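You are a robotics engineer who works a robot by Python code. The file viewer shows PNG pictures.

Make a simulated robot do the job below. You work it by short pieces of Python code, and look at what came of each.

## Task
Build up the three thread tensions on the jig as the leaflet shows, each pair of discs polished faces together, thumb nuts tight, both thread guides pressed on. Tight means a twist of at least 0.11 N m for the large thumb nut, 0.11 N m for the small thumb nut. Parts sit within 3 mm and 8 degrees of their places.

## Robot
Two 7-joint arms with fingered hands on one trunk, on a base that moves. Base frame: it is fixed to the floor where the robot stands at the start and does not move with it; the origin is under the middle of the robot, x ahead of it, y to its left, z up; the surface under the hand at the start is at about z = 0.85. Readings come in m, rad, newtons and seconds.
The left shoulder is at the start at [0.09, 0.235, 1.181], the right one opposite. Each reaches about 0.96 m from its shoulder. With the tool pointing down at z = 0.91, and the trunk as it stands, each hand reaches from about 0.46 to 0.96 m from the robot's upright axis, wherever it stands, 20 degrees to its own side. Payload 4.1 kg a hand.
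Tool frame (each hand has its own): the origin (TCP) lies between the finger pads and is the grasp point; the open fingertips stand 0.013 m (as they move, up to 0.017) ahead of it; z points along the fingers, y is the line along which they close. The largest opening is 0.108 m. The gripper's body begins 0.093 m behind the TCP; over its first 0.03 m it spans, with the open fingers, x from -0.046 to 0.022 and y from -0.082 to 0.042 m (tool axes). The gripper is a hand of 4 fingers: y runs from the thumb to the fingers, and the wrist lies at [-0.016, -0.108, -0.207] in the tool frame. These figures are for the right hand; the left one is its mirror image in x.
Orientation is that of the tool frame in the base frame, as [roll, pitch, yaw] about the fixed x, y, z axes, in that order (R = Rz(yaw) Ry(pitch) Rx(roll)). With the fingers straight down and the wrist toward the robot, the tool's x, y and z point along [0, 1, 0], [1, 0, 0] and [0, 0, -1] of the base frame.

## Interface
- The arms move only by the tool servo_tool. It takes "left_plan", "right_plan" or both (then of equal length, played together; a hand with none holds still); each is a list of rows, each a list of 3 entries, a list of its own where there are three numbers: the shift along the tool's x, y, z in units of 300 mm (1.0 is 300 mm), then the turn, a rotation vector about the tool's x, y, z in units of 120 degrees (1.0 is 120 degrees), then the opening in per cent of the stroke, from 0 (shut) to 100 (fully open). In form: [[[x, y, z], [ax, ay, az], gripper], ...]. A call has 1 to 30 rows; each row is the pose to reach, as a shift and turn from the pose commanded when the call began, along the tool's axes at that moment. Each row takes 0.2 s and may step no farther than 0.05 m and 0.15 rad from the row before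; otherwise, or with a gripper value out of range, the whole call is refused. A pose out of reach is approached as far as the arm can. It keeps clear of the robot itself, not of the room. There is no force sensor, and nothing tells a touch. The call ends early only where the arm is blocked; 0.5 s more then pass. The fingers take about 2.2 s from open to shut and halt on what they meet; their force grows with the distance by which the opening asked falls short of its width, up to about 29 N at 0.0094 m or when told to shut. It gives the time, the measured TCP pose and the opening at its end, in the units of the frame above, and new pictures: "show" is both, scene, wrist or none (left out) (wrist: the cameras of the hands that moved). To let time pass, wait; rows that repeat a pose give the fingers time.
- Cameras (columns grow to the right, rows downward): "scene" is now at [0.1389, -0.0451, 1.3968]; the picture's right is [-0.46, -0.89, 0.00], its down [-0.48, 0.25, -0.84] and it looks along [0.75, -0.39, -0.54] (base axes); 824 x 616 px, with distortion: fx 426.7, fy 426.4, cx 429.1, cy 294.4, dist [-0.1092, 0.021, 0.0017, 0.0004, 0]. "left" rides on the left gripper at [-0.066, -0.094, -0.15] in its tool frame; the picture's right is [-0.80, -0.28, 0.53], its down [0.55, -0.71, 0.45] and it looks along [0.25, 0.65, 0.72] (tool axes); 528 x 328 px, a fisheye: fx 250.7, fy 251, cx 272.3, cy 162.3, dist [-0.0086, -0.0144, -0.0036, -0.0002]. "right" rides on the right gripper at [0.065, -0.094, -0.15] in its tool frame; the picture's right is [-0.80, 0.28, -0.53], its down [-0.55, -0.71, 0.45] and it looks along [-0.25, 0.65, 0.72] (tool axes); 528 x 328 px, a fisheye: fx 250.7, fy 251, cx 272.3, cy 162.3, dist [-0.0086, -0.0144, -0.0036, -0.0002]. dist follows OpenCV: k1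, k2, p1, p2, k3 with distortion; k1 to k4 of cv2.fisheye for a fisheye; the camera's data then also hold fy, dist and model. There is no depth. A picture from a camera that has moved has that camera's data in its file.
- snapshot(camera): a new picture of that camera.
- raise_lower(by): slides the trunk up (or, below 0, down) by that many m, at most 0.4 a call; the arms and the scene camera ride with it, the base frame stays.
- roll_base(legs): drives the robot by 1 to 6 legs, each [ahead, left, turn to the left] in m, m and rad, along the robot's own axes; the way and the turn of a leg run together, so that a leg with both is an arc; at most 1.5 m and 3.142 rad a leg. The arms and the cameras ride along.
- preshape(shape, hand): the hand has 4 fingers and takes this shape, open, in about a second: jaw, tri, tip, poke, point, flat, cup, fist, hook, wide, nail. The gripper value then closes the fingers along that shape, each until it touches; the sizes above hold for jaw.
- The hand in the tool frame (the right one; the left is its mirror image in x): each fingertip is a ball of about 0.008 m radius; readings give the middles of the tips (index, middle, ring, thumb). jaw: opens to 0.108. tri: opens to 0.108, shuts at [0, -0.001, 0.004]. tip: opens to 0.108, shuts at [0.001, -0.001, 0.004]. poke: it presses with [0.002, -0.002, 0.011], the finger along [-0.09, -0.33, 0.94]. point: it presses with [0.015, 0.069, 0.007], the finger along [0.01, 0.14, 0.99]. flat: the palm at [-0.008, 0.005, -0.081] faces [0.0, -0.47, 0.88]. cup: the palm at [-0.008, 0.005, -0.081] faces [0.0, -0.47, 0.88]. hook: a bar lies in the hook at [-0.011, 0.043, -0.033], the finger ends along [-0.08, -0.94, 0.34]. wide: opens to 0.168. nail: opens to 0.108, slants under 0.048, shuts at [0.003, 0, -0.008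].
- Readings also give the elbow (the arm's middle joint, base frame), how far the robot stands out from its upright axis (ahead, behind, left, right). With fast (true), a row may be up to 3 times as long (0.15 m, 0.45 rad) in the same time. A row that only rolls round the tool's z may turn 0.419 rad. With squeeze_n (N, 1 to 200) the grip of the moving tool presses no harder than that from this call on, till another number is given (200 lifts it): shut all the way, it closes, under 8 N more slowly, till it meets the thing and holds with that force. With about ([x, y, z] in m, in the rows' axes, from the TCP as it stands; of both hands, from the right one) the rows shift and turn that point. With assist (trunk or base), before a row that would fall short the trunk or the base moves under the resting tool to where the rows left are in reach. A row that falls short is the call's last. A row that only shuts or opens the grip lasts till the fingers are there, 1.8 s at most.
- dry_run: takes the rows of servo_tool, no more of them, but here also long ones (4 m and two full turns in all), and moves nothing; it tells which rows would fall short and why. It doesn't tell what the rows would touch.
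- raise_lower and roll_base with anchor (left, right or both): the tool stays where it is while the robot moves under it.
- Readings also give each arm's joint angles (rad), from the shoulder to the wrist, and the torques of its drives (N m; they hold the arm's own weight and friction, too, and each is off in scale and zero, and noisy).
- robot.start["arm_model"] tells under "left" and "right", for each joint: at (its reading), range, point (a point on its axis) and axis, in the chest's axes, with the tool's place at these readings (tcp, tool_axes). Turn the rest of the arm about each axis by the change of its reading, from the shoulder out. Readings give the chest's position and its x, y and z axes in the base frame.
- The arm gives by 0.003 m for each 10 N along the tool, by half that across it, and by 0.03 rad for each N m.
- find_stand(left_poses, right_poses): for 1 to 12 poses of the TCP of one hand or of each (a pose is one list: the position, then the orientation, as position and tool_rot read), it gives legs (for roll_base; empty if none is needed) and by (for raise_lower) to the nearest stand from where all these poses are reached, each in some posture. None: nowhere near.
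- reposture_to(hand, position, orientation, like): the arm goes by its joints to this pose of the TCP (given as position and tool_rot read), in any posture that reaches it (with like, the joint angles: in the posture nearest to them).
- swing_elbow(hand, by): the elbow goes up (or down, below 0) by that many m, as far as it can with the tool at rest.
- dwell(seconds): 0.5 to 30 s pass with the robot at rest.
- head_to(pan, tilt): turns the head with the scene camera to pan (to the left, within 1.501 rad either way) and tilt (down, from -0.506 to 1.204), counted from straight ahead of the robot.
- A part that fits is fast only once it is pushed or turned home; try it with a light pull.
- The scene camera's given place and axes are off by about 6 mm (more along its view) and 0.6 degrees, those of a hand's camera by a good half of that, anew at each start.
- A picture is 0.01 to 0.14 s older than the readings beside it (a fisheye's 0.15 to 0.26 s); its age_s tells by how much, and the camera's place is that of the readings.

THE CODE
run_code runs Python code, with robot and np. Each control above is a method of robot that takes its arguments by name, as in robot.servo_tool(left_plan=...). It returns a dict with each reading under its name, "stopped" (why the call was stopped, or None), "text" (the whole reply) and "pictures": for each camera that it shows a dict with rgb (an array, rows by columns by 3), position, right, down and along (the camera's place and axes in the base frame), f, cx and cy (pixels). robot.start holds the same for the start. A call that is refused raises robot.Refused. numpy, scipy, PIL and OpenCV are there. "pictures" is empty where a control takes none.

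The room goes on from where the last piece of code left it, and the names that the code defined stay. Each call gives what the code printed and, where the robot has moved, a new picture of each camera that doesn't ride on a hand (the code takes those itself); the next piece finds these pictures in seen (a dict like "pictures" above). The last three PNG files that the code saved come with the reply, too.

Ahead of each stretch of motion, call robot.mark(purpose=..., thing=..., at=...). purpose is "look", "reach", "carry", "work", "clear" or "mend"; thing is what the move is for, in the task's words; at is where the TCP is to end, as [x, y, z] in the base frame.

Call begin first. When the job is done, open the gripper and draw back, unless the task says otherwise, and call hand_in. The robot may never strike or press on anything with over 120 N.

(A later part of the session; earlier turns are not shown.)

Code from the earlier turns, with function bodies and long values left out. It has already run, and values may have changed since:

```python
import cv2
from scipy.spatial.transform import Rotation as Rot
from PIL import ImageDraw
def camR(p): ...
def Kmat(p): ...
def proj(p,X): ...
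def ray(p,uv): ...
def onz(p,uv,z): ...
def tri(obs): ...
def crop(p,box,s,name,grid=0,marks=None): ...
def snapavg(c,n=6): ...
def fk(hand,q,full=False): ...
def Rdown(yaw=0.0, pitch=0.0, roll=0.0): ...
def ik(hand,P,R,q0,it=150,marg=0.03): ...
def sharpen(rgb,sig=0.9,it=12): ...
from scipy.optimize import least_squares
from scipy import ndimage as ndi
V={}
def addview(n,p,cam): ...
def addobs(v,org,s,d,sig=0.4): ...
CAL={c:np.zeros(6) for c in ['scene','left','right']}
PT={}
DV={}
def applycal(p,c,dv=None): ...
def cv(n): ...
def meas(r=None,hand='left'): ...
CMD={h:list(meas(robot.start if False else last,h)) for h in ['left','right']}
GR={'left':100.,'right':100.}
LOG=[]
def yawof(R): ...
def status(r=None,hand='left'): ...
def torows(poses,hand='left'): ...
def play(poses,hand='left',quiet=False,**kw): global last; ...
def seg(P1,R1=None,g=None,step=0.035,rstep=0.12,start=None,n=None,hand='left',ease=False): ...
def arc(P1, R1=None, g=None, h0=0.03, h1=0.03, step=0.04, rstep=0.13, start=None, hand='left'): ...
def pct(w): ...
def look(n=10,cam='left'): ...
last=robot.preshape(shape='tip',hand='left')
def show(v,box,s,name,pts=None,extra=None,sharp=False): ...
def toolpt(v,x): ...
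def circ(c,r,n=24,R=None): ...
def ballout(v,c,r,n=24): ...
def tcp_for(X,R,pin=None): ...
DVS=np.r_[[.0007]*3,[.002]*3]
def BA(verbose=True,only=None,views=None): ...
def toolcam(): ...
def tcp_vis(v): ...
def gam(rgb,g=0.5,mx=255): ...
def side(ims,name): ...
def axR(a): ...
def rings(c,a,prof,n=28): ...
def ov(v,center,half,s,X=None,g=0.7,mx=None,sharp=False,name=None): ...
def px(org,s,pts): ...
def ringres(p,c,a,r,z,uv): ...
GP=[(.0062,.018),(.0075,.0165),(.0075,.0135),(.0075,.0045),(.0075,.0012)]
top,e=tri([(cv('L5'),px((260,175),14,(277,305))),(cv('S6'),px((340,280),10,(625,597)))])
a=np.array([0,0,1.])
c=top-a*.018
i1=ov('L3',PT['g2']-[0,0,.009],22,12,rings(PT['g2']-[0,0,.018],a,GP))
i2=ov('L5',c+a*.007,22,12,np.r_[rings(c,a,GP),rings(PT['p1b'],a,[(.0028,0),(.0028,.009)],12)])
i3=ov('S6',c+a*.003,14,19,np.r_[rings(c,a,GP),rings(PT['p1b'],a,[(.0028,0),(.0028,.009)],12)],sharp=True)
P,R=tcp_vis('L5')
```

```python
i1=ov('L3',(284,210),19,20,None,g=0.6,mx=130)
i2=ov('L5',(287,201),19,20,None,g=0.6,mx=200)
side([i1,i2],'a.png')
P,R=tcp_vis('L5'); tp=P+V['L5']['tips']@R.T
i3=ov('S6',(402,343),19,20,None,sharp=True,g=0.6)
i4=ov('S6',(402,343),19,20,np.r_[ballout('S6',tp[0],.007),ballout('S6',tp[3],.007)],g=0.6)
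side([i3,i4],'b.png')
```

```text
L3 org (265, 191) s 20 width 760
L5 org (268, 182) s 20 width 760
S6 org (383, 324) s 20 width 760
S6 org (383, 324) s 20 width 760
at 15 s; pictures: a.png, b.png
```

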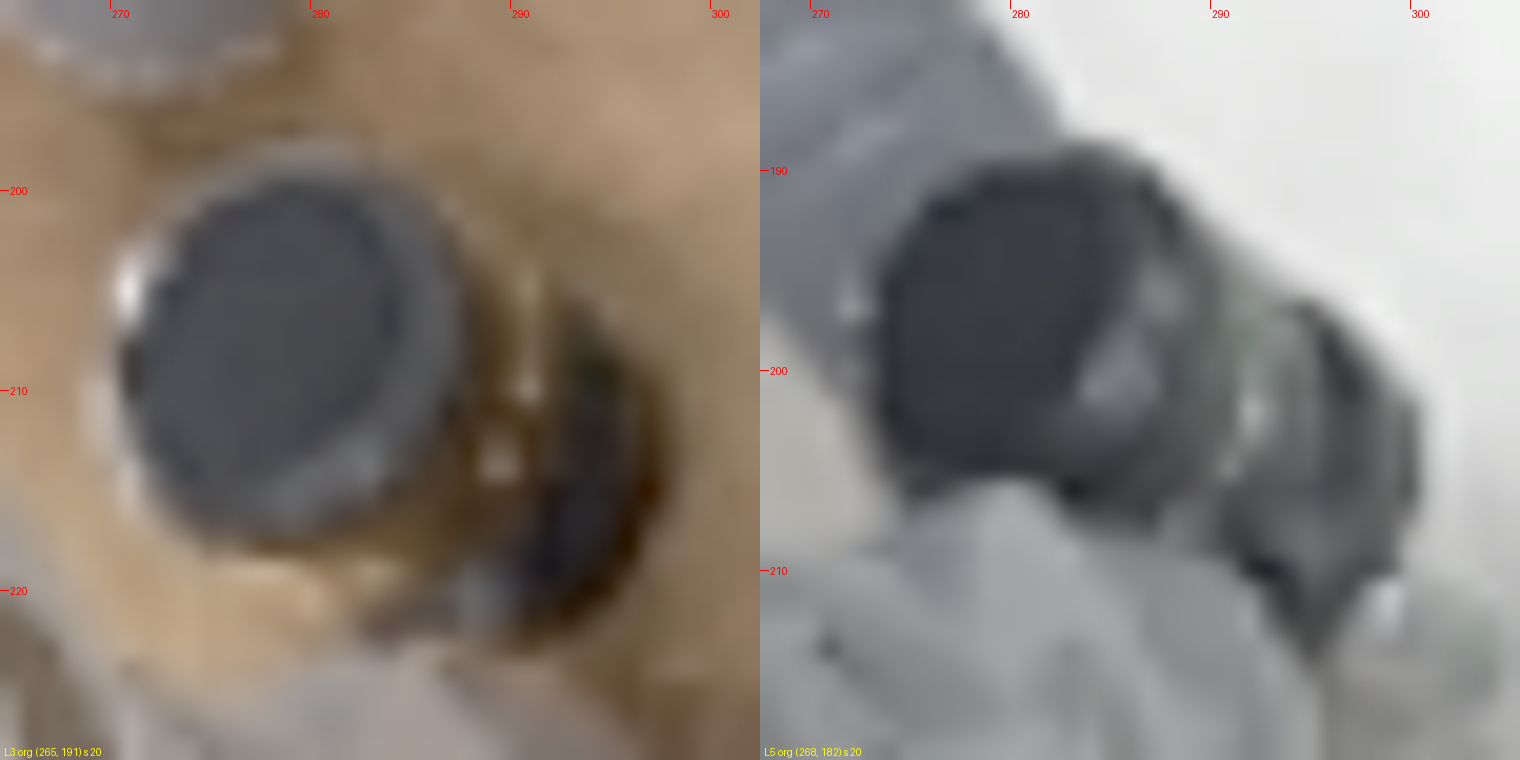

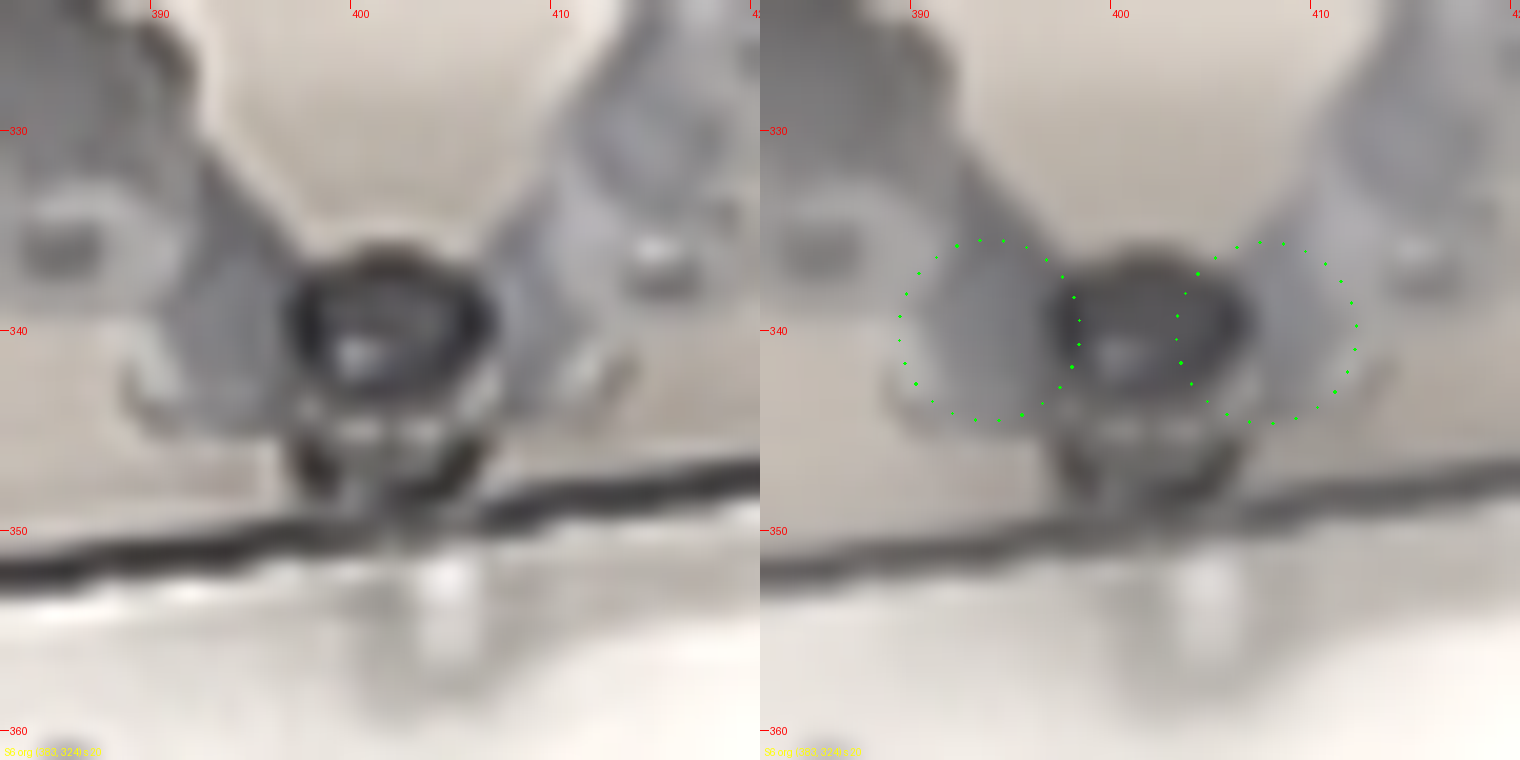

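```python
d3=[px((265,191),20,a) for a in ([(125,400),(150,300),(215,212),(290,180),(360,200),(398,280),(385,370),(320,450),(230,490),(160,465)],[(470,300),(455,400),(400,480),(310,535),(220,548),(150,510),(400,175),(300,148),(200,180),(100,380)],[(668,480),(655,400),(610,325),(645,565),(590,630),(510,657),(400,648)])]
Z=np.array([0,0,1.]); p3=cv('L3'); ZB=0.8577
def f(x):
    c=np.r_[x[:2],ZB]
    return np.r_[ringres(p3,c,Z,x[2],x[3],d3[0]),ringres(p3,c,Z,x[4],x[5],d3[1]),ringres(p3,c,Z,x[4],x[6],d3[2]),(x[6]-.0015)*1000]
s=least_squares(f,[.8384,-.1494,.0057,.018,.0077,.016,.0015],x_scale=.001); print(s.x,s.fun.round(1)); gm=s.x
d5=[px((268,182),20,a) for a in ([(120,340),(140,260),(195,195),(270,170),(335,185),(355,250),(325,340),(270,410),(190,455),(130,420)],[(330,140),(395,170),(440,250),(110,420),(140,490)],[(560,298),(615,340),(655,400),(662,470),(645,545),(595,610),(555,665)])]
d6=[px((383,324),20,a) for a in ([(285,320),(497,322),(390,243),(330,258),(450,258)],[(285,450),(490,445),(315,500),(460,498)])]
p5=cv('L5');p6=cv('S6')
def f(x):
    c=x[:3];a=np.r_[x[3:5],1]
    return np.r_[ringres(p5,c,a,gm[2],gm[3],d5[0]),ringres(p5,c,a,gm[4],gm[5],d5[1]),ringres(p5,c,a,gm[4],gm[6],d5[2]),ringres(p6,c,a,gm[4],gm[5],d6[0]),ringres(p6,c,a,gm[4],gm[6],d6[1])]
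s=least_squares(f,np.r_[c,0,0],x_scale=[.001]*3+[.05]*2); print(s.x,s.fun.round(1),np.sqrt(np.diag(np.linalg.inv(s.jac.T@s.jac)))*0.4)
P,R=tcp_vis('L5'); print('bottom in tool',R.T@(s.x[:3]-P),'tilt deg',np.degrees(s.x[3:5]))
P3,R3=tcp_vis('L3'); print('at L3 in tool',R3.T@(np.r_[gm[:2],ZB+gm[3]]-P3))
gc=s.x[:3]; ga=np.r_[s.x[3:5],1]; GP=[(gm[2],gm[3]),(gm[4],gm[5]),(gm[4],gm[6])]
side([ov('L5',(287,201),19,15,rings(gc,ga,GP)),ov('S6',(402,343),19,15,rings(gc,ga,GP),sharp=True)],'a.png')
```

```text
[ 0.8385 -0.1495  0.006   0.0198  0.008   0.0184  0.0015] [ 0.1 -0.5 -0.2  0.3  0.5  0.1 -0.1 -0.4 -0.   0.2  0.3  0.4  0.1 -0.2 -0.1 -0.1 -0.1  0.1  0.5  0.1 -0.1 -0.7 -0.6  0.3  0.5 -0.1  0.1  0. ]
[ 0.7102 -0.2716  0.9037  0.0377 -0.1245] [-0.9 -0.5 -0.3 -0.5 -0.1 -0.5 -0.9 -0.7  0.1 -0.3 -0.5 -0.3  0.4 -1.2 -0.5  0.8 -0.3 -0.4 -0.3 -0.  -0.3  0.6  0.4 -0.1  0.1  0.1  0.   0.   0.7 -1.1 -1. ] [0.0002 0.0003 0.0004 0.0128 0.0144]
bottom in tool [-0.0078  0.0004  0.0131] tilt deg [ 2.1601 -7.1339]
at L3 in tool [-0.0018 -0.0024 -0.0035]
L5 org (268, 182) s 15 width 570
S6 org (383, 324) s 15 width 570
at 15 s; pictures: a.png
```

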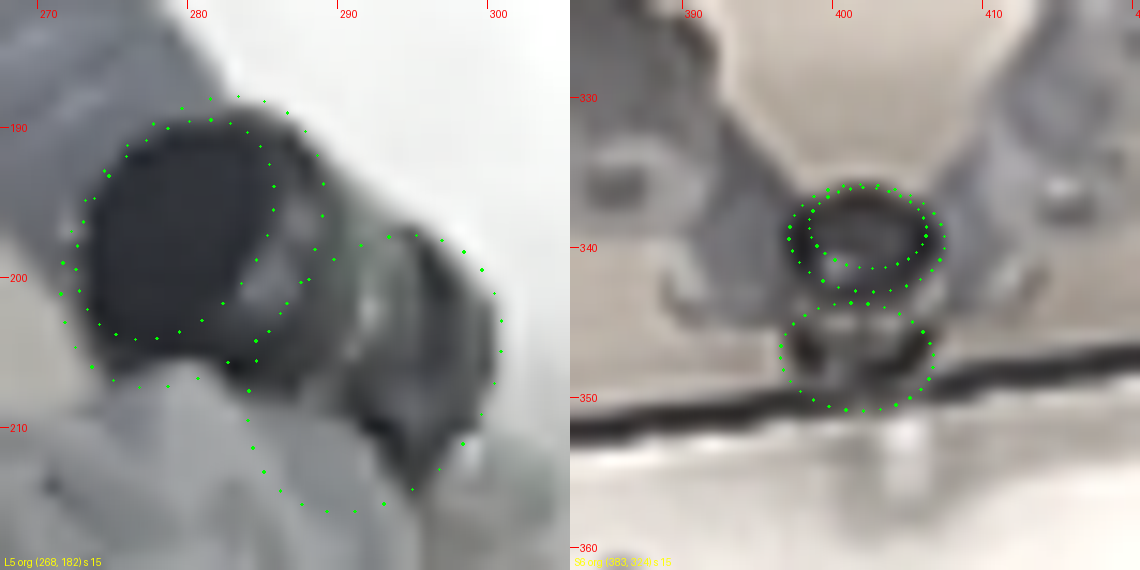

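```python
def align(c,a,target):
    # commanded pose that takes the held point c (axis a) to target, upright
    Q=axR(a).T; P,R=CMD['left']
    return np.array(target)+Q@(P-np.array(c)),Q@R
P1,R1=align(gc,[0.02,-0.09,1],PT['p1t']+[0,0,0.0035]); print(P1)
play(seg(P1,R1,n=3))
v=look(20); vs=look(3,'scene')
def pnp(v,obs,pri=None,quiet=False):
    # adjust one view's pose to mapped points
    ks=list(obs); X=np.array([PT[k] for k in ks]); U=np.array([obs[k] for k in ks]); pri=DVS if pri is None else pri
    f=lambda d: np.r_[((proj(applycal(V[v],CAL[V[v]['cam']],d),X)-U)/0.35).ravel(),d/pri]
    s=least_squares(f,np.zeros(6),x_scale=.001,loss='soft_l1'); DV[v]=s.x
    if not quiet: print(v,'dv',(s.x*1000).round(1),'res',dict(zip(ks,(s.fun[:-6]*0.35).reshape(-1,2).round(1).tolist())))
def track(v,ref,keys,half=7,search=5,quiet=False):
    # find mapped points in view v by warping the patch of view ref (flat at the point's height)
    p=cv(v); q=cv(ref); out={}
    A=cv2.cvtColor(p['rgb'].astype(np.float32),cv2.COLOR_RGB2GRAY); B=cv2.cvtColor(q['rgb'].astype(np.float32),cv2.COLOR_RGB2GRAY); up=4
    for k in keys:
        u=proj(p,PT[k])[0]
        if not (half+search<u[0]<A.shape[1]-half-search and half+search<u[1]<A.shape[0]-half-search): continue
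        g=np.arange(-half*up,half*up+1)/up; gx,gy=np.meshgrid(u[0]+g,u[1]+g)
        W=onz(p,np.c_[gx.ravel(),gy.ravel()],PT[k][2]); ur=proj(q,W)
        T=ndi.map_coordinates(B,[ur[:,1],ur[:,0]],order=3,mode='nearest').reshape(gx.shape).astype(np.float32)
        g2=np.arange(-(half+search)*up,(half+search)*up+1)/up; gx,gy=np.meshgrid(u[0]+g2,u[1]+g2)
        I=ndi.map_coordinates(A,[gy.ravel(),gx.ravel()],order=3,mode='nearest').reshape(gx.shape).astype(np.float32)
        M=cv2.matchTemplate(I,T,cv2.TM_CCOEFF_NORMED); j,i=np.unravel_index(M.argmax(),M.shape)
        if M.max()>0.8 and 0<i<M.shape[1]-1 and 0<j<M.shape[0]-1:
            di=0.5*(M[j,i-1]-M[j,i+1])/(M[j,i-1]-2*M[j,i]+M[j,i+1]); dj=0.5*(M[j-1,i]-M[j+1,i])/(M[j-1,i]-2*M[j,i]+M[j+1,i])
            out[k]=u+np.array([i+di,j+dj])/up-search
    return out
JK=['s1t','s2t','s3t','s1b','s2b','s3b','p2b','jFL','jFR','jBL']
pnp(v,track(v,'L5',JK)); pnp(vs,track(vs,'S6',JK,5,3))
P,R=tcp_vis(v); print('tcp',P,(P-CMD['left'][0])*1000)
P5,R5=tcp_vis('L5'); gc2=P+R@R5.T@(gc-P5); ga2=R@R5.T@np.array([0.02,-0.09,1]); print(gc2-PT['p1t'],ga2)
pin=rings(PT['p1b'],Z,[(.0028,0),(.0028,.009)],12)
side([ov(v,(287,201),19,20,np.r_[rings(gc2,ga2,GP),pin]),ov(vs,gc2+[0,0,.005],19,20,np.r_[rings(gc2,ga2,GP),pin],sharp=True)],'a.png')
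```

```text
[ 0.723  -0.2752  0.9011]
t=16.2 P=[ 0.723  -0.2745  0.9006] yaw=-89.9 dP(mm)=[ 0.   0.7 -0.5] dR(mrad)=[-1. -1.  2.] w=0.0144 stopped=None
  tips [[-0.0027, 0.0112, 0.0025], [0.0089, -0.003, -0.0638], [0.0277, -0.0042, -0.0713], [-0.0009, -0.0101, 0.0008]] 
  q [1.061, 0.644, -0.949, 1.812, 1.484, -1.075, -0.363] elbow [0.5352, 0.1381, 1.0547] tau [15.93, 3.09, 10.56, 2.31, -0.36, 0.94, 0.15]
view L7
view S8
L7 dv [-1.5  0.4 -1.1  2.6  0.6 -0.4] res {'s1t': [0.3, 0.1], 's2t': [0.0, -0.1], 's3t': [0.1, 0.1], 's1b': [-0.2, 0.1], 's2b': [-0.1, 0.1], 's3b': [-0.1, 0.1], 'p2b': [0.3, 0.6], 'jFL': [0.2, -0.4], 'jFR': [-0.0, -0.3], 'jBL': [-0.2, -0.1]}
S8 dv [ 0.   0.   0.   0.3 -0.2  0. ] res {'s1t': [0.0, 0.0], 's2t': [-0.0, -0.1], 's3t': [0.0, -0.0], 's1b': [0.1, -0.1], 's2b': [-0.0, 0.0], 's3b': [-0.1, -0.1], 'p2b': [0.0, 0.1], 'jFL': [-0.0, -0.1], 'jFR': [0.0, 0.0], 'jBL': [-0.1, 0.1]}
tcp [ 0.7213 -0.2739  0.9021] [-1.6814  1.2825  1.0583]
[-0.0006  0.0007  0.0019] [-0.0041 -0.0036  1.0042]
L7 org (268, 182) s 20 width 760
S8 org (385, 331) s 20 width 760
at 16 s; pictures: scene, a.png
```

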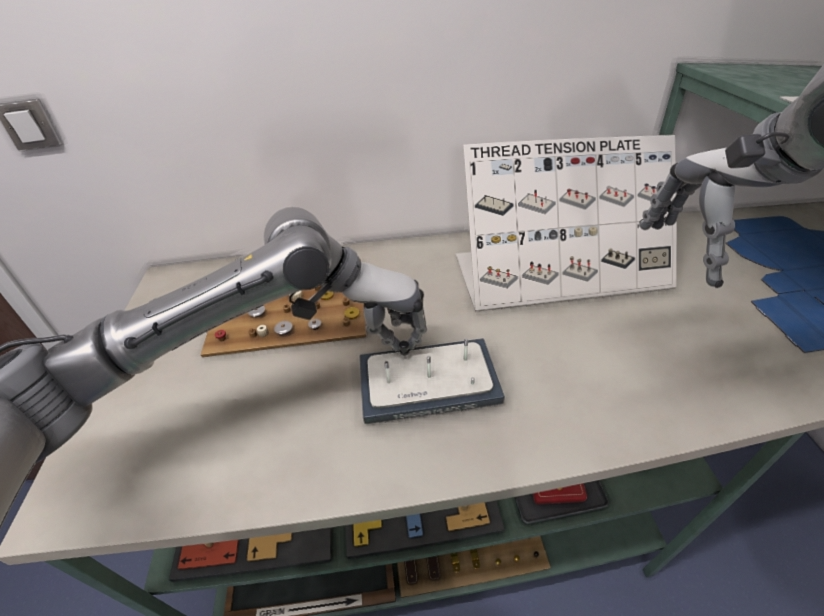

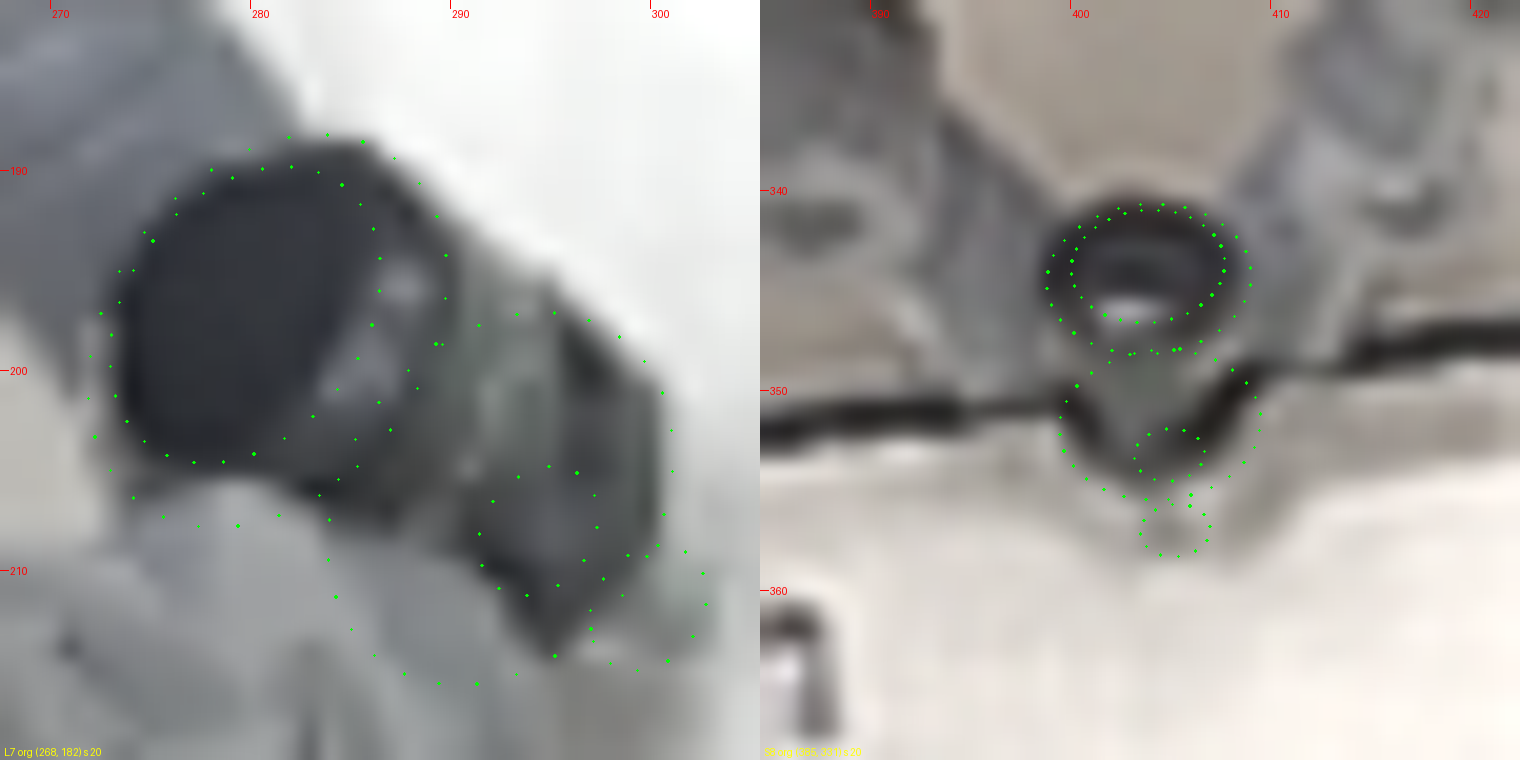

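```python
robot.mark(purpose='work',thing='thread guide',at=[0.7234,-0.2762,0.889])
P,R=CMD['left']; P=P+[0.0004,-0.001,0]
play([(P,R,0),(P-[0,0,.003],R,0),(P-[0,0,.006],R,0),(P-[0,0,.009],R,0)])
def both(keys=JK,ref='L5',quiet=True):
    v=look(15); vs=look(2,'scene')
    o=track(v,ref,keys); pnp(v,o,quiet=quiet); o2=track(vs,'S6',keys,5,3); pnp(vs,o2,quiet=True)
    P,R=tcp_vis(v); print('tcp',P,'vs cmd',((P-CMD['left'][0])*1000).round(1),'n',len(o),len(o2))
    return v,vs
v,vs=both()
P,R=tcp_vis(v); gc2=P+R@R5.T@(gc-P5); ga2=R@R5.T@np.array([0.02,-0.09,1]); print(gc2-PT['p1b'],ga2)
side([ov(v,(287,201),19,16,np.r_[rings(gc2,ga2,GP)]),ov(vs,gc2+[0,0,.005],19,16,np.r_[rings(gc2,ga2,GP)],sharp=True)],'a.png')
```

```text
t=17.5 P=[ 0.722  -0.2745  0.8924] yaw=-89.9 dP(mm)=[-1.4  1.7  0.3] dR(mrad)=[-1. -1.  2.] w=0.0143 stopped=None
  tips [[-0.0027, 0.0112, 0.0025], [0.0089, -0.003, -0.0638], [0.0277, -0.0042, -0.0713], [-0.0009, -0.0101, 0.0008]] 
  q [1.051, 0.637, -0.958, 1.805, 1.473, -1.066, -0.372] elbow [0.5364, 0.133, 1.0521] tau [15.34, 3.67, 10.15, 2.59, -0.45, 0.96, 0.16]
view L9
view S10
tcp [ 0.7214 -0.2748  0.8933] vs cmd [-2.   1.4  1.2] n 9 10
[-0.0004 -0.0004  0.0029] [-0.0041 -0.0021  1.0042]
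L9 org (268, 182) s 16 width 608
S10 org (386, 334) s 16 width 608
at 17 s; pictures: scene, a.png
```

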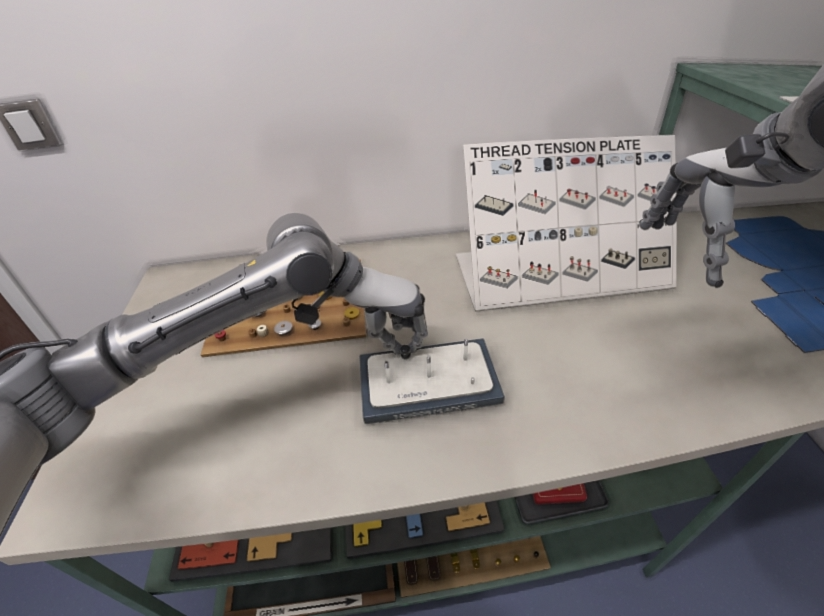

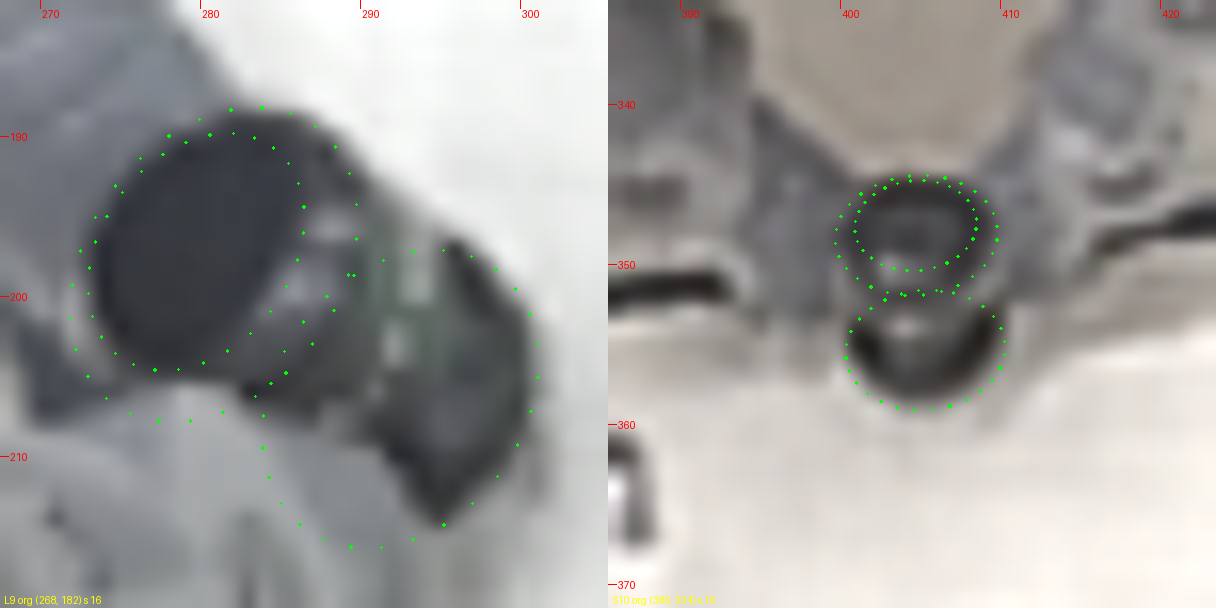

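```python
P,R=CMD['left']
play([(P-[0,0,.0025],R,0),(P-[0,0,.005],R,0),(P-[0,0,.007],R,0)])
v,vs=both()
P,R=tcp_vis(v); gc2=P+R@R5.T@(gc-P5); print(gc2-PT['p1b'])
side([ov(v,(287,201),19,16,np.r_[rings(PT['p1b'],Z,GP)]),ov(vs,gc2+[0,0,.005],19,16,np.r_[rings(PT['p1b'],Z,GP)],sharp=True)],'a.png')
```

```text
t=18.6 P=[ 0.7238 -0.2759  0.8887] yaw=-89.9 dP(mm)=[0.4 0.3 3.6] dR(mrad)=[-1. -3.  3.] w=0.0135 stopped=None
  tips [[-0.0009, 0.011, 0.0031], [0.0089, -0.003, -0.0638], [0.0277, -0.0042, -0.0713], [-0.0011, -0.0086, 0.0012]] 
  q [1.045, 0.632, -0.962, 1.798, 1.468, -1.063, -0.377] elbow [0.5361, 0.1332, 1.051] tau [13.57, 0.79, 6.64, 3.34, 0.21, 0.45, 0.22]
view L11
view S12
tcp [ 0.7221 -0.2749  0.8889] vs cmd [-1.3  1.3  3.8] n 10 10
[ 0.0003 -0.0004 -0.0015]
L11 org (268, 182) s 16 width 608
S12 org (386, 336) s 16 width 608
at 19 s; pictures: scene, a.png
```

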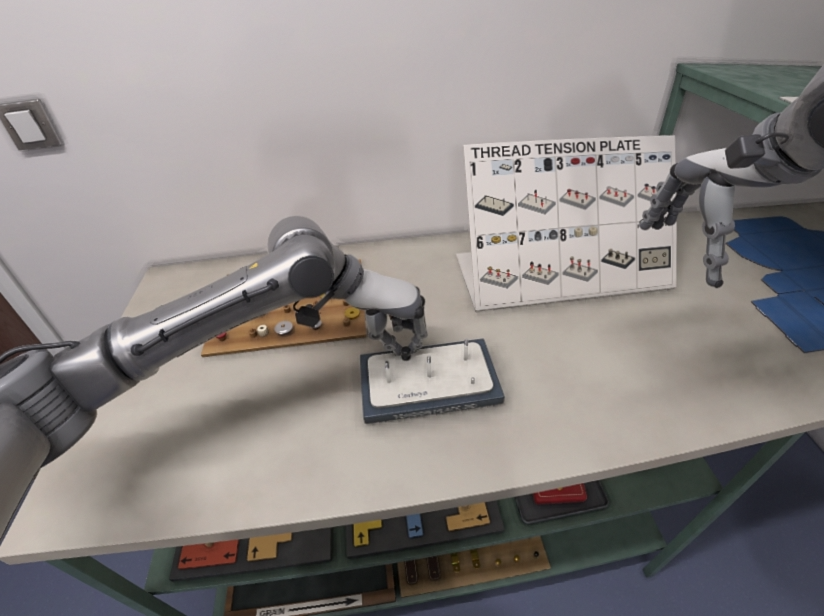

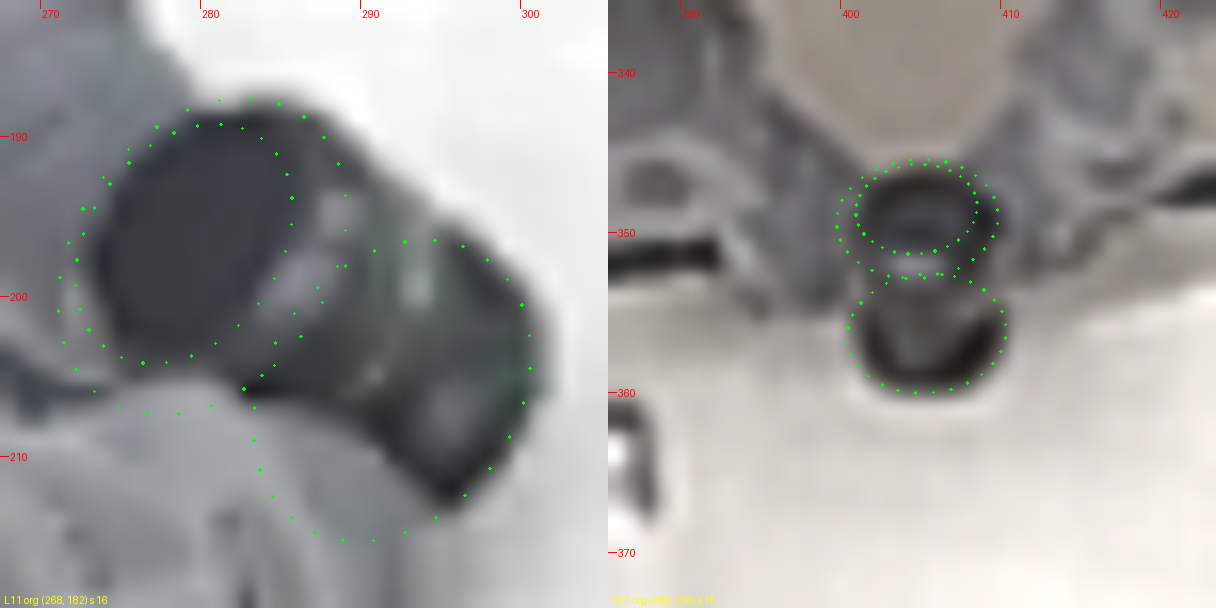

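```python
def force(r1,r0):
    q=r1['left_joint angles']; p,Rr,pts,axs=fk('left',q,True); J=np.r_[np.cross(axs,p-pts).T,axs.T]
    dt=np.array(r1['left_joint torques'])-np.array(r0['left_joint torques']); w=np.array([.4,.4,.4,.3,.08,.08,.05])
    F=np.linalg.lstsq(J[:3].T/w[:,None],dt/w,rcond=None)[0]; return F.round(1)
print('force the arm exerts',force(LOG[-1][4],LOG[-2][4]))
P,R=CMD['left']; rfree=LOG[-2][4]
play([(P+[0,0,.004],R,0),(P+[0,0,.0065],R,0),(P+[0,0,.008],R,0)],squeeze_n=4)
print(force(last,rfree))
v,vs=both()
side([ov(v,(287,201),19,16,np.r_[rings(PT['p1b'],Z,GP)]),ov(vs,gc2+[0,0,.005],19,16,np.r_[rings(PT['p1b'],Z,GP)],sharp=True)],'a.png')
```

```text
force the arm exerts [-2.4 -2.2 -5.3]
t=19.7 P=[ 0.7239 -0.2757  0.8923] yaw=-89.7 dP(mm)=[ 0.5  0.5 -0.8] dR(mrad)=[ 0. -3.  6.] w=0.0118 stopped=None
  tips [[-0.0009, 0.0091, 0.0029], [0.009, -0.0026, -0.0624], [0.0262, -0.0053, -0.0704], [-0.0007, -0.0091, 0.0019]] 
  q [1.051, 0.635, -0.958, 1.803, 1.47, -1.066, -0.37] elbow [0.533, 0.1325, 1.0517] tau [15.6, 0.9, 10.62, 4.69, 0.48, 0.85, 0.35]
[-4.5 -0.7  2. ]
view L13
view S14
tcp [ 0.7228 -0.275   0.8927] vs cmd [-0.5  1.2 -0.4] n 10 10
L13 org (268, 182) s 16 width 608
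S14 org (386, 336) s 16 width 608
at 20 s; pictures: scene, a.png
```

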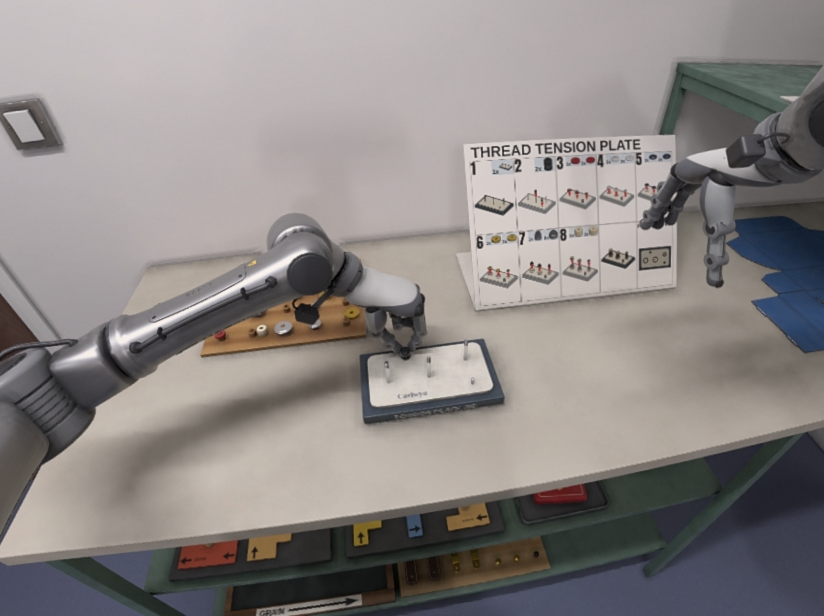

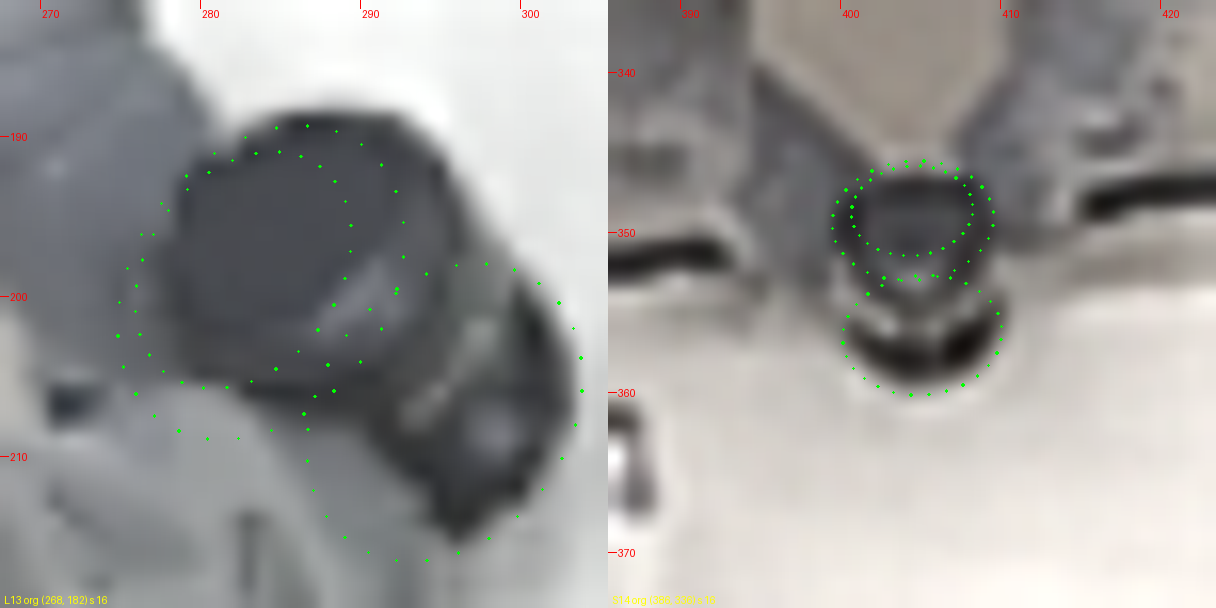

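```python
robot.mark(purpose='work',thing='thread guide',at=[0.7155,-0.277,0.91])
P,R=CMD['left']
play([(P,R,pct(0.026))],squeeze_n=29)
R1=Rdown(-90); P1=np.array([0.7152,-0.2778,0.9145])
path=seg(P+[-0.004,0,0.012],R,pct(0.026),n=2)
path+=seg(P1,R1,pct(0.02),n=2,start=path[-1])
play(path)
v,vs=both()
side([ov(v,PT['p1b']+[0,0,.01],19,16,np.r_[rings(PT['p1b'],Z,GP)]),ov(vs,gc2+[0,0,.005],19,16,np.r_[rings(PT['p1b'],Z,GP)],sharp=True)],'a.png')
```

```text
t=21.2 P=[ 0.7218 -0.2766  0.8943] yaw=-90.1 dP(mm)=[-1.6 -0.4  1.2] dR(mrad)=[ 1. -2.  0.] w=0.0263 stopped=None
  tips [[0.0, 0.0212, 0.0043], [0.0094, -0.005, -0.0555], [0.027, -0.0072, -0.0606], [0.0012, -0.0224, 0.0033]] 
  q [1.051, 0.635, -0.956, 1.805, 1.473, -1.068, -0.372] elbow [0.533, 0.1325, 1.0517] tau [15.66, 3.67, 10.64, 2.71, -0.36, 1.01, 0.18]
t=22.5 P=[ 0.7138 -0.2763  0.9162] yaw=-89.8 dP(mm)=[-1.4  1.5  1.7] dR(mrad)=[-4. -3.  4.] w=0.0186 stopped=None
  tips [[-0.0004, 0.0108, 0.0031], [0.0086, -0.0038, -0.0526], [0.0267, -0.007, -0.0602], [0.0002, -0.0136, 0.0022]] 
  q [1.122, 0.634, -0.974, 1.824, 1.48, -1.152, -0.284] elbow [0.546, 0.1223, 1.0741] tau [15.91, 4.16, 10.65, 2.52, -0.55, 0.85, 0.2]
view L15
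view S16
tcp [ 0.7137 -0.2768  0.9163] vs cmd [-1.5  1.   1.8] n 10 10
L15 org (275, 199) s 16 width 608
S16 org (386, 336) s 16 width 608
at 22 s; pictures: scene, a.png
```

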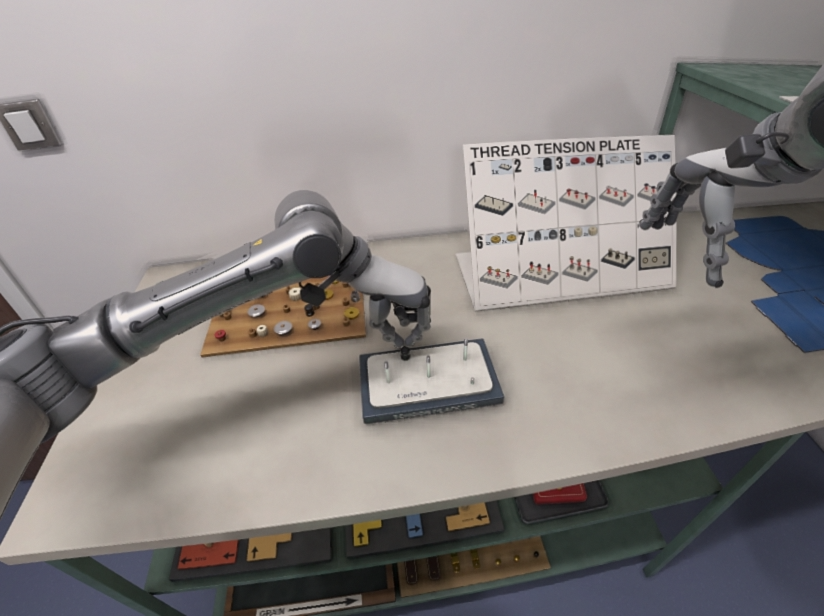

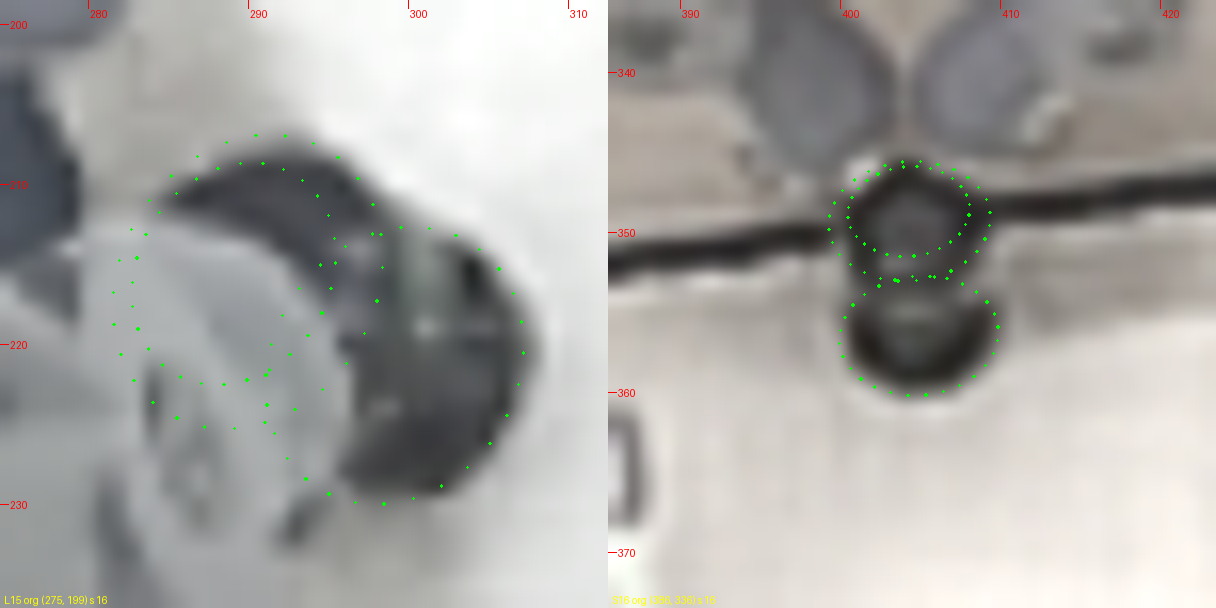

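```python
def tipsnow():
    d=robot.dry_run(left_plan=[[[0,0,0],[0,0,0],GR['left']]])
    k=[k for k in d if 'fingertips' in k][0]; T=np.array(d[k]); P,R=CMD['left']
    return T,((T-P)@R*1000).round(1)
print(tipsnow())
p=snapavg('scene',1); q=snapavg('left',6)
side([crop(p,(360,290,440,370),8,None,10),crop(q,(240,160,320,240),8,None,10)],'a.png')
print(LOG[-1][3],LOG[-1][4]['text'][:600])
```

```text
(array([[ 0.713, -0.29 ,  0.912],
       [ 0.723, -0.274,  0.967],
       [ 0.741, -0.271,  0.975],
       [ 0.714, -0.265,  0.913]]), array([[ -2.2,  12.2,   2.5],
       [  7.8,  -3.8, -52.5],
       [ 25.8,  -6.8, -60.5],
       [ -1.2, -12.8,   1.5]]))
18.51851851851852 time_s: 22.5
left_position: [0.7138, -0.2763, 0.9162]
left_tool_rot: [3.138, -0.003, 0.004]
left_grip_width: 0.0186
left_shape: tip
left_fingertips: [[-0.0004, 0.0108, 0.0031], [0.0086, -0.0038, -0.0526], [0.0267, -0.007, -0.0602], [0.0002, -0.0136, 0.0022]]
left_joint angles: [1.122, 0.634, -0.974, 1.824, 1.48, -1.152, -0.284]
left_joint torques: [15.91, 4.16, 10.65, 2.52, -0.55, 0.85, 0.2]
left_elbow: [0.546, 0.1223, 1.0741]
right_position: [0.6306, -0.6099, 1.1104]
right_tool_rot: [-3.139, -0.001, 1.572]
right_grip_width: 0.1075
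right_shape: jaw
right_fingertips: [[0.009, 0.0608, 0.004], [-
at 22 s; pictures: scene, a.png
```

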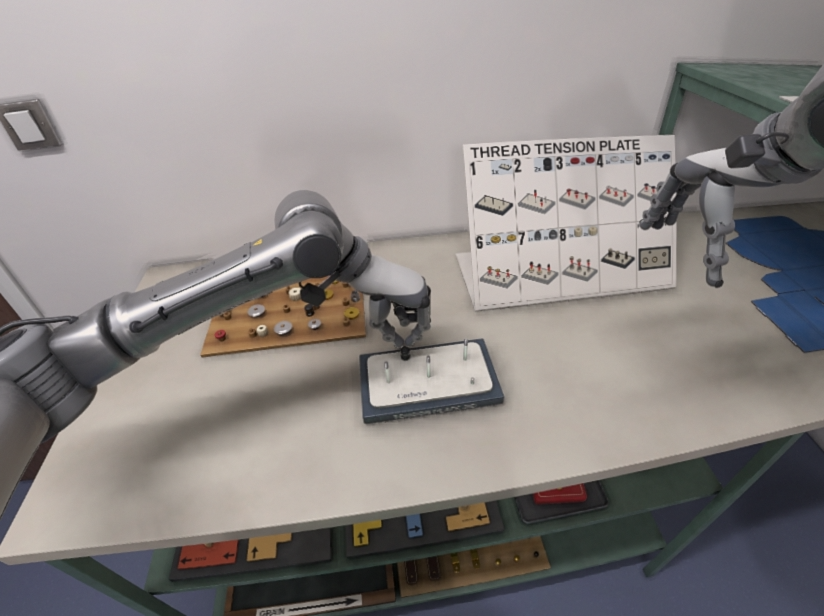

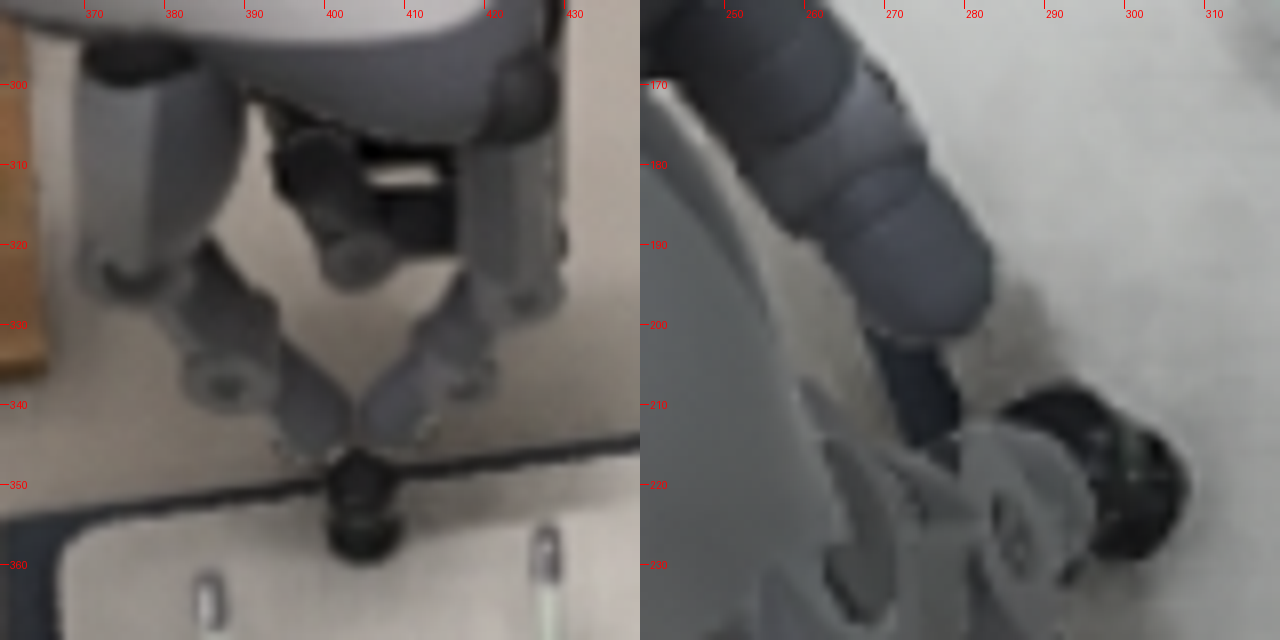

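```python
last=robot.dwell(seconds=0.5); status()
p=snapavg('scene',1); q=snapavg('left',6); print(p['age_s'],q['age_s'])
side([crop(p,(360,290,440,370),8,None,10),crop(q,(240,160,320,240),8,None,10)],'a.png')
```

```text
t=23.0 P=[ 0.7138 -0.2765  0.9163] yaw=-89.8 dP(mm)=[-1.4  1.3  1.8] dR(mrad)=[-4. -3.  3.] w=0.0192 stopped=None
  tips [[0.0, 0.0171, 0.004], [0.009, -0.0042, -0.0514], [0.0265, -0.0078, -0.0585], [0.0009, -0.0173, 0.0026]] 
  q [1.122, 0.632, -0.974, 1.824, 1.48, -1.152, -0.284] elbow [0.546, 0.1223, 1.0741] tau [16.12, 2.88, 10.5, 1.85, -0.46, 0.9, 0.18]
0.099 0.217
at 23 s; pictures: scene, a.png
```

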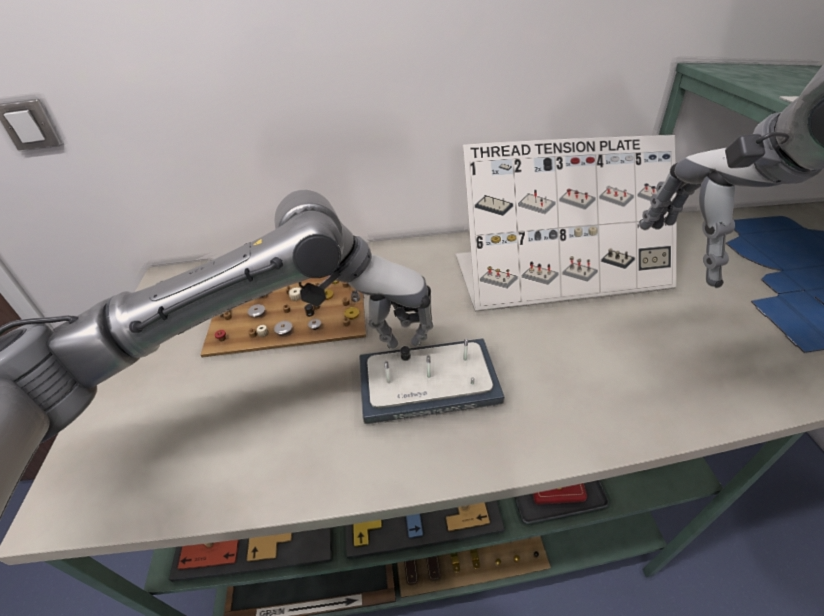

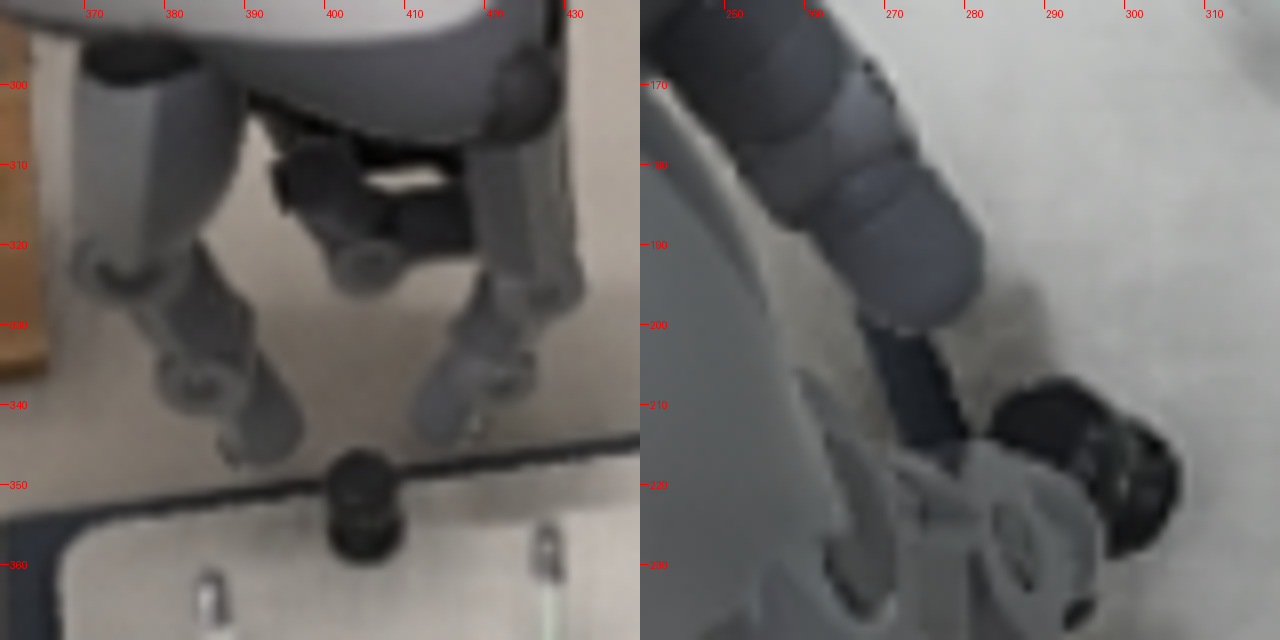

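```python
P,R=CMD['left']; P=np.array([P[0],P[1],0.9125])
play([(P,R,0),(P,R,0)],squeeze_n=29); rfree=last
play([(P-[0,0,d],R,0) for d in (.004,.007,.010,.012,.014)])
print(force(last,rfree))
v,vs=both()
side([ov(v,PT['p1b']+[0,0,.01],19,16,np.r_[rings(PT['p1b'],Z,GP)]),ov(vs,gc2+[0,0,.005],19,16,np.r_[rings(PT['p1b'],Z,GP)],sharp=True)],'a.png')
```

```text
t=23.8 P=[ 0.7132 -0.2772  0.9136] yaw=-89.8 dP(mm)=[-2.   0.6  1.1] dR(mrad)=[-4. -3.  3.] w=0.0023 stopped=None
  tips [[-0.0011, 0.0101, 0.0037], [0.009, -0.0042, -0.0514], [0.0265, -0.0078, -0.0585], [-0.0006, -0.0081, 0.0033]] 
  q [1.121, 0.63, -0.976, 1.82, 1.478, -1.15, -0.286] elbow [0.5465, 0.1251, 1.0746] tau [15.65, 3.03, 10.92, 1.92, -0.55, 0.92, 0.14]
t=25.3 P=[ 0.7138 -0.2773  0.9081] yaw=-89.7 dP(mm)=[-1.4  0.5  9.6] dR(mrad)=[-4. -6.  5.] w=0.0 stopped=None
  tips [[-0.002, 0.005, 0.0038], [0.0091, -0.003, -0.0621], [0.0267, -0.0057, -0.0699], [-0.0016, -0.0047, 0.0025]] 
  q [1.112, 0.623, -0.983, 1.81, 1.468, -1.143, -0.295] elbow [0.5433, 0.1218, 1.0672] tau [10.13, -0.8, 0.74, -0.31, -0.02, -0.04, 0.05]
[  0.8  -5.  -18.7]
view L17
view S18
tcp [ 0.7138 -0.276   0.9083] vs cmd [-1.4  1.8  9.8] n 10 9
L17 org (271, 196) s 16 width 608
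S18 org (386, 336) s 16 width 608
at 25 s; pictures: scene, a.png
```

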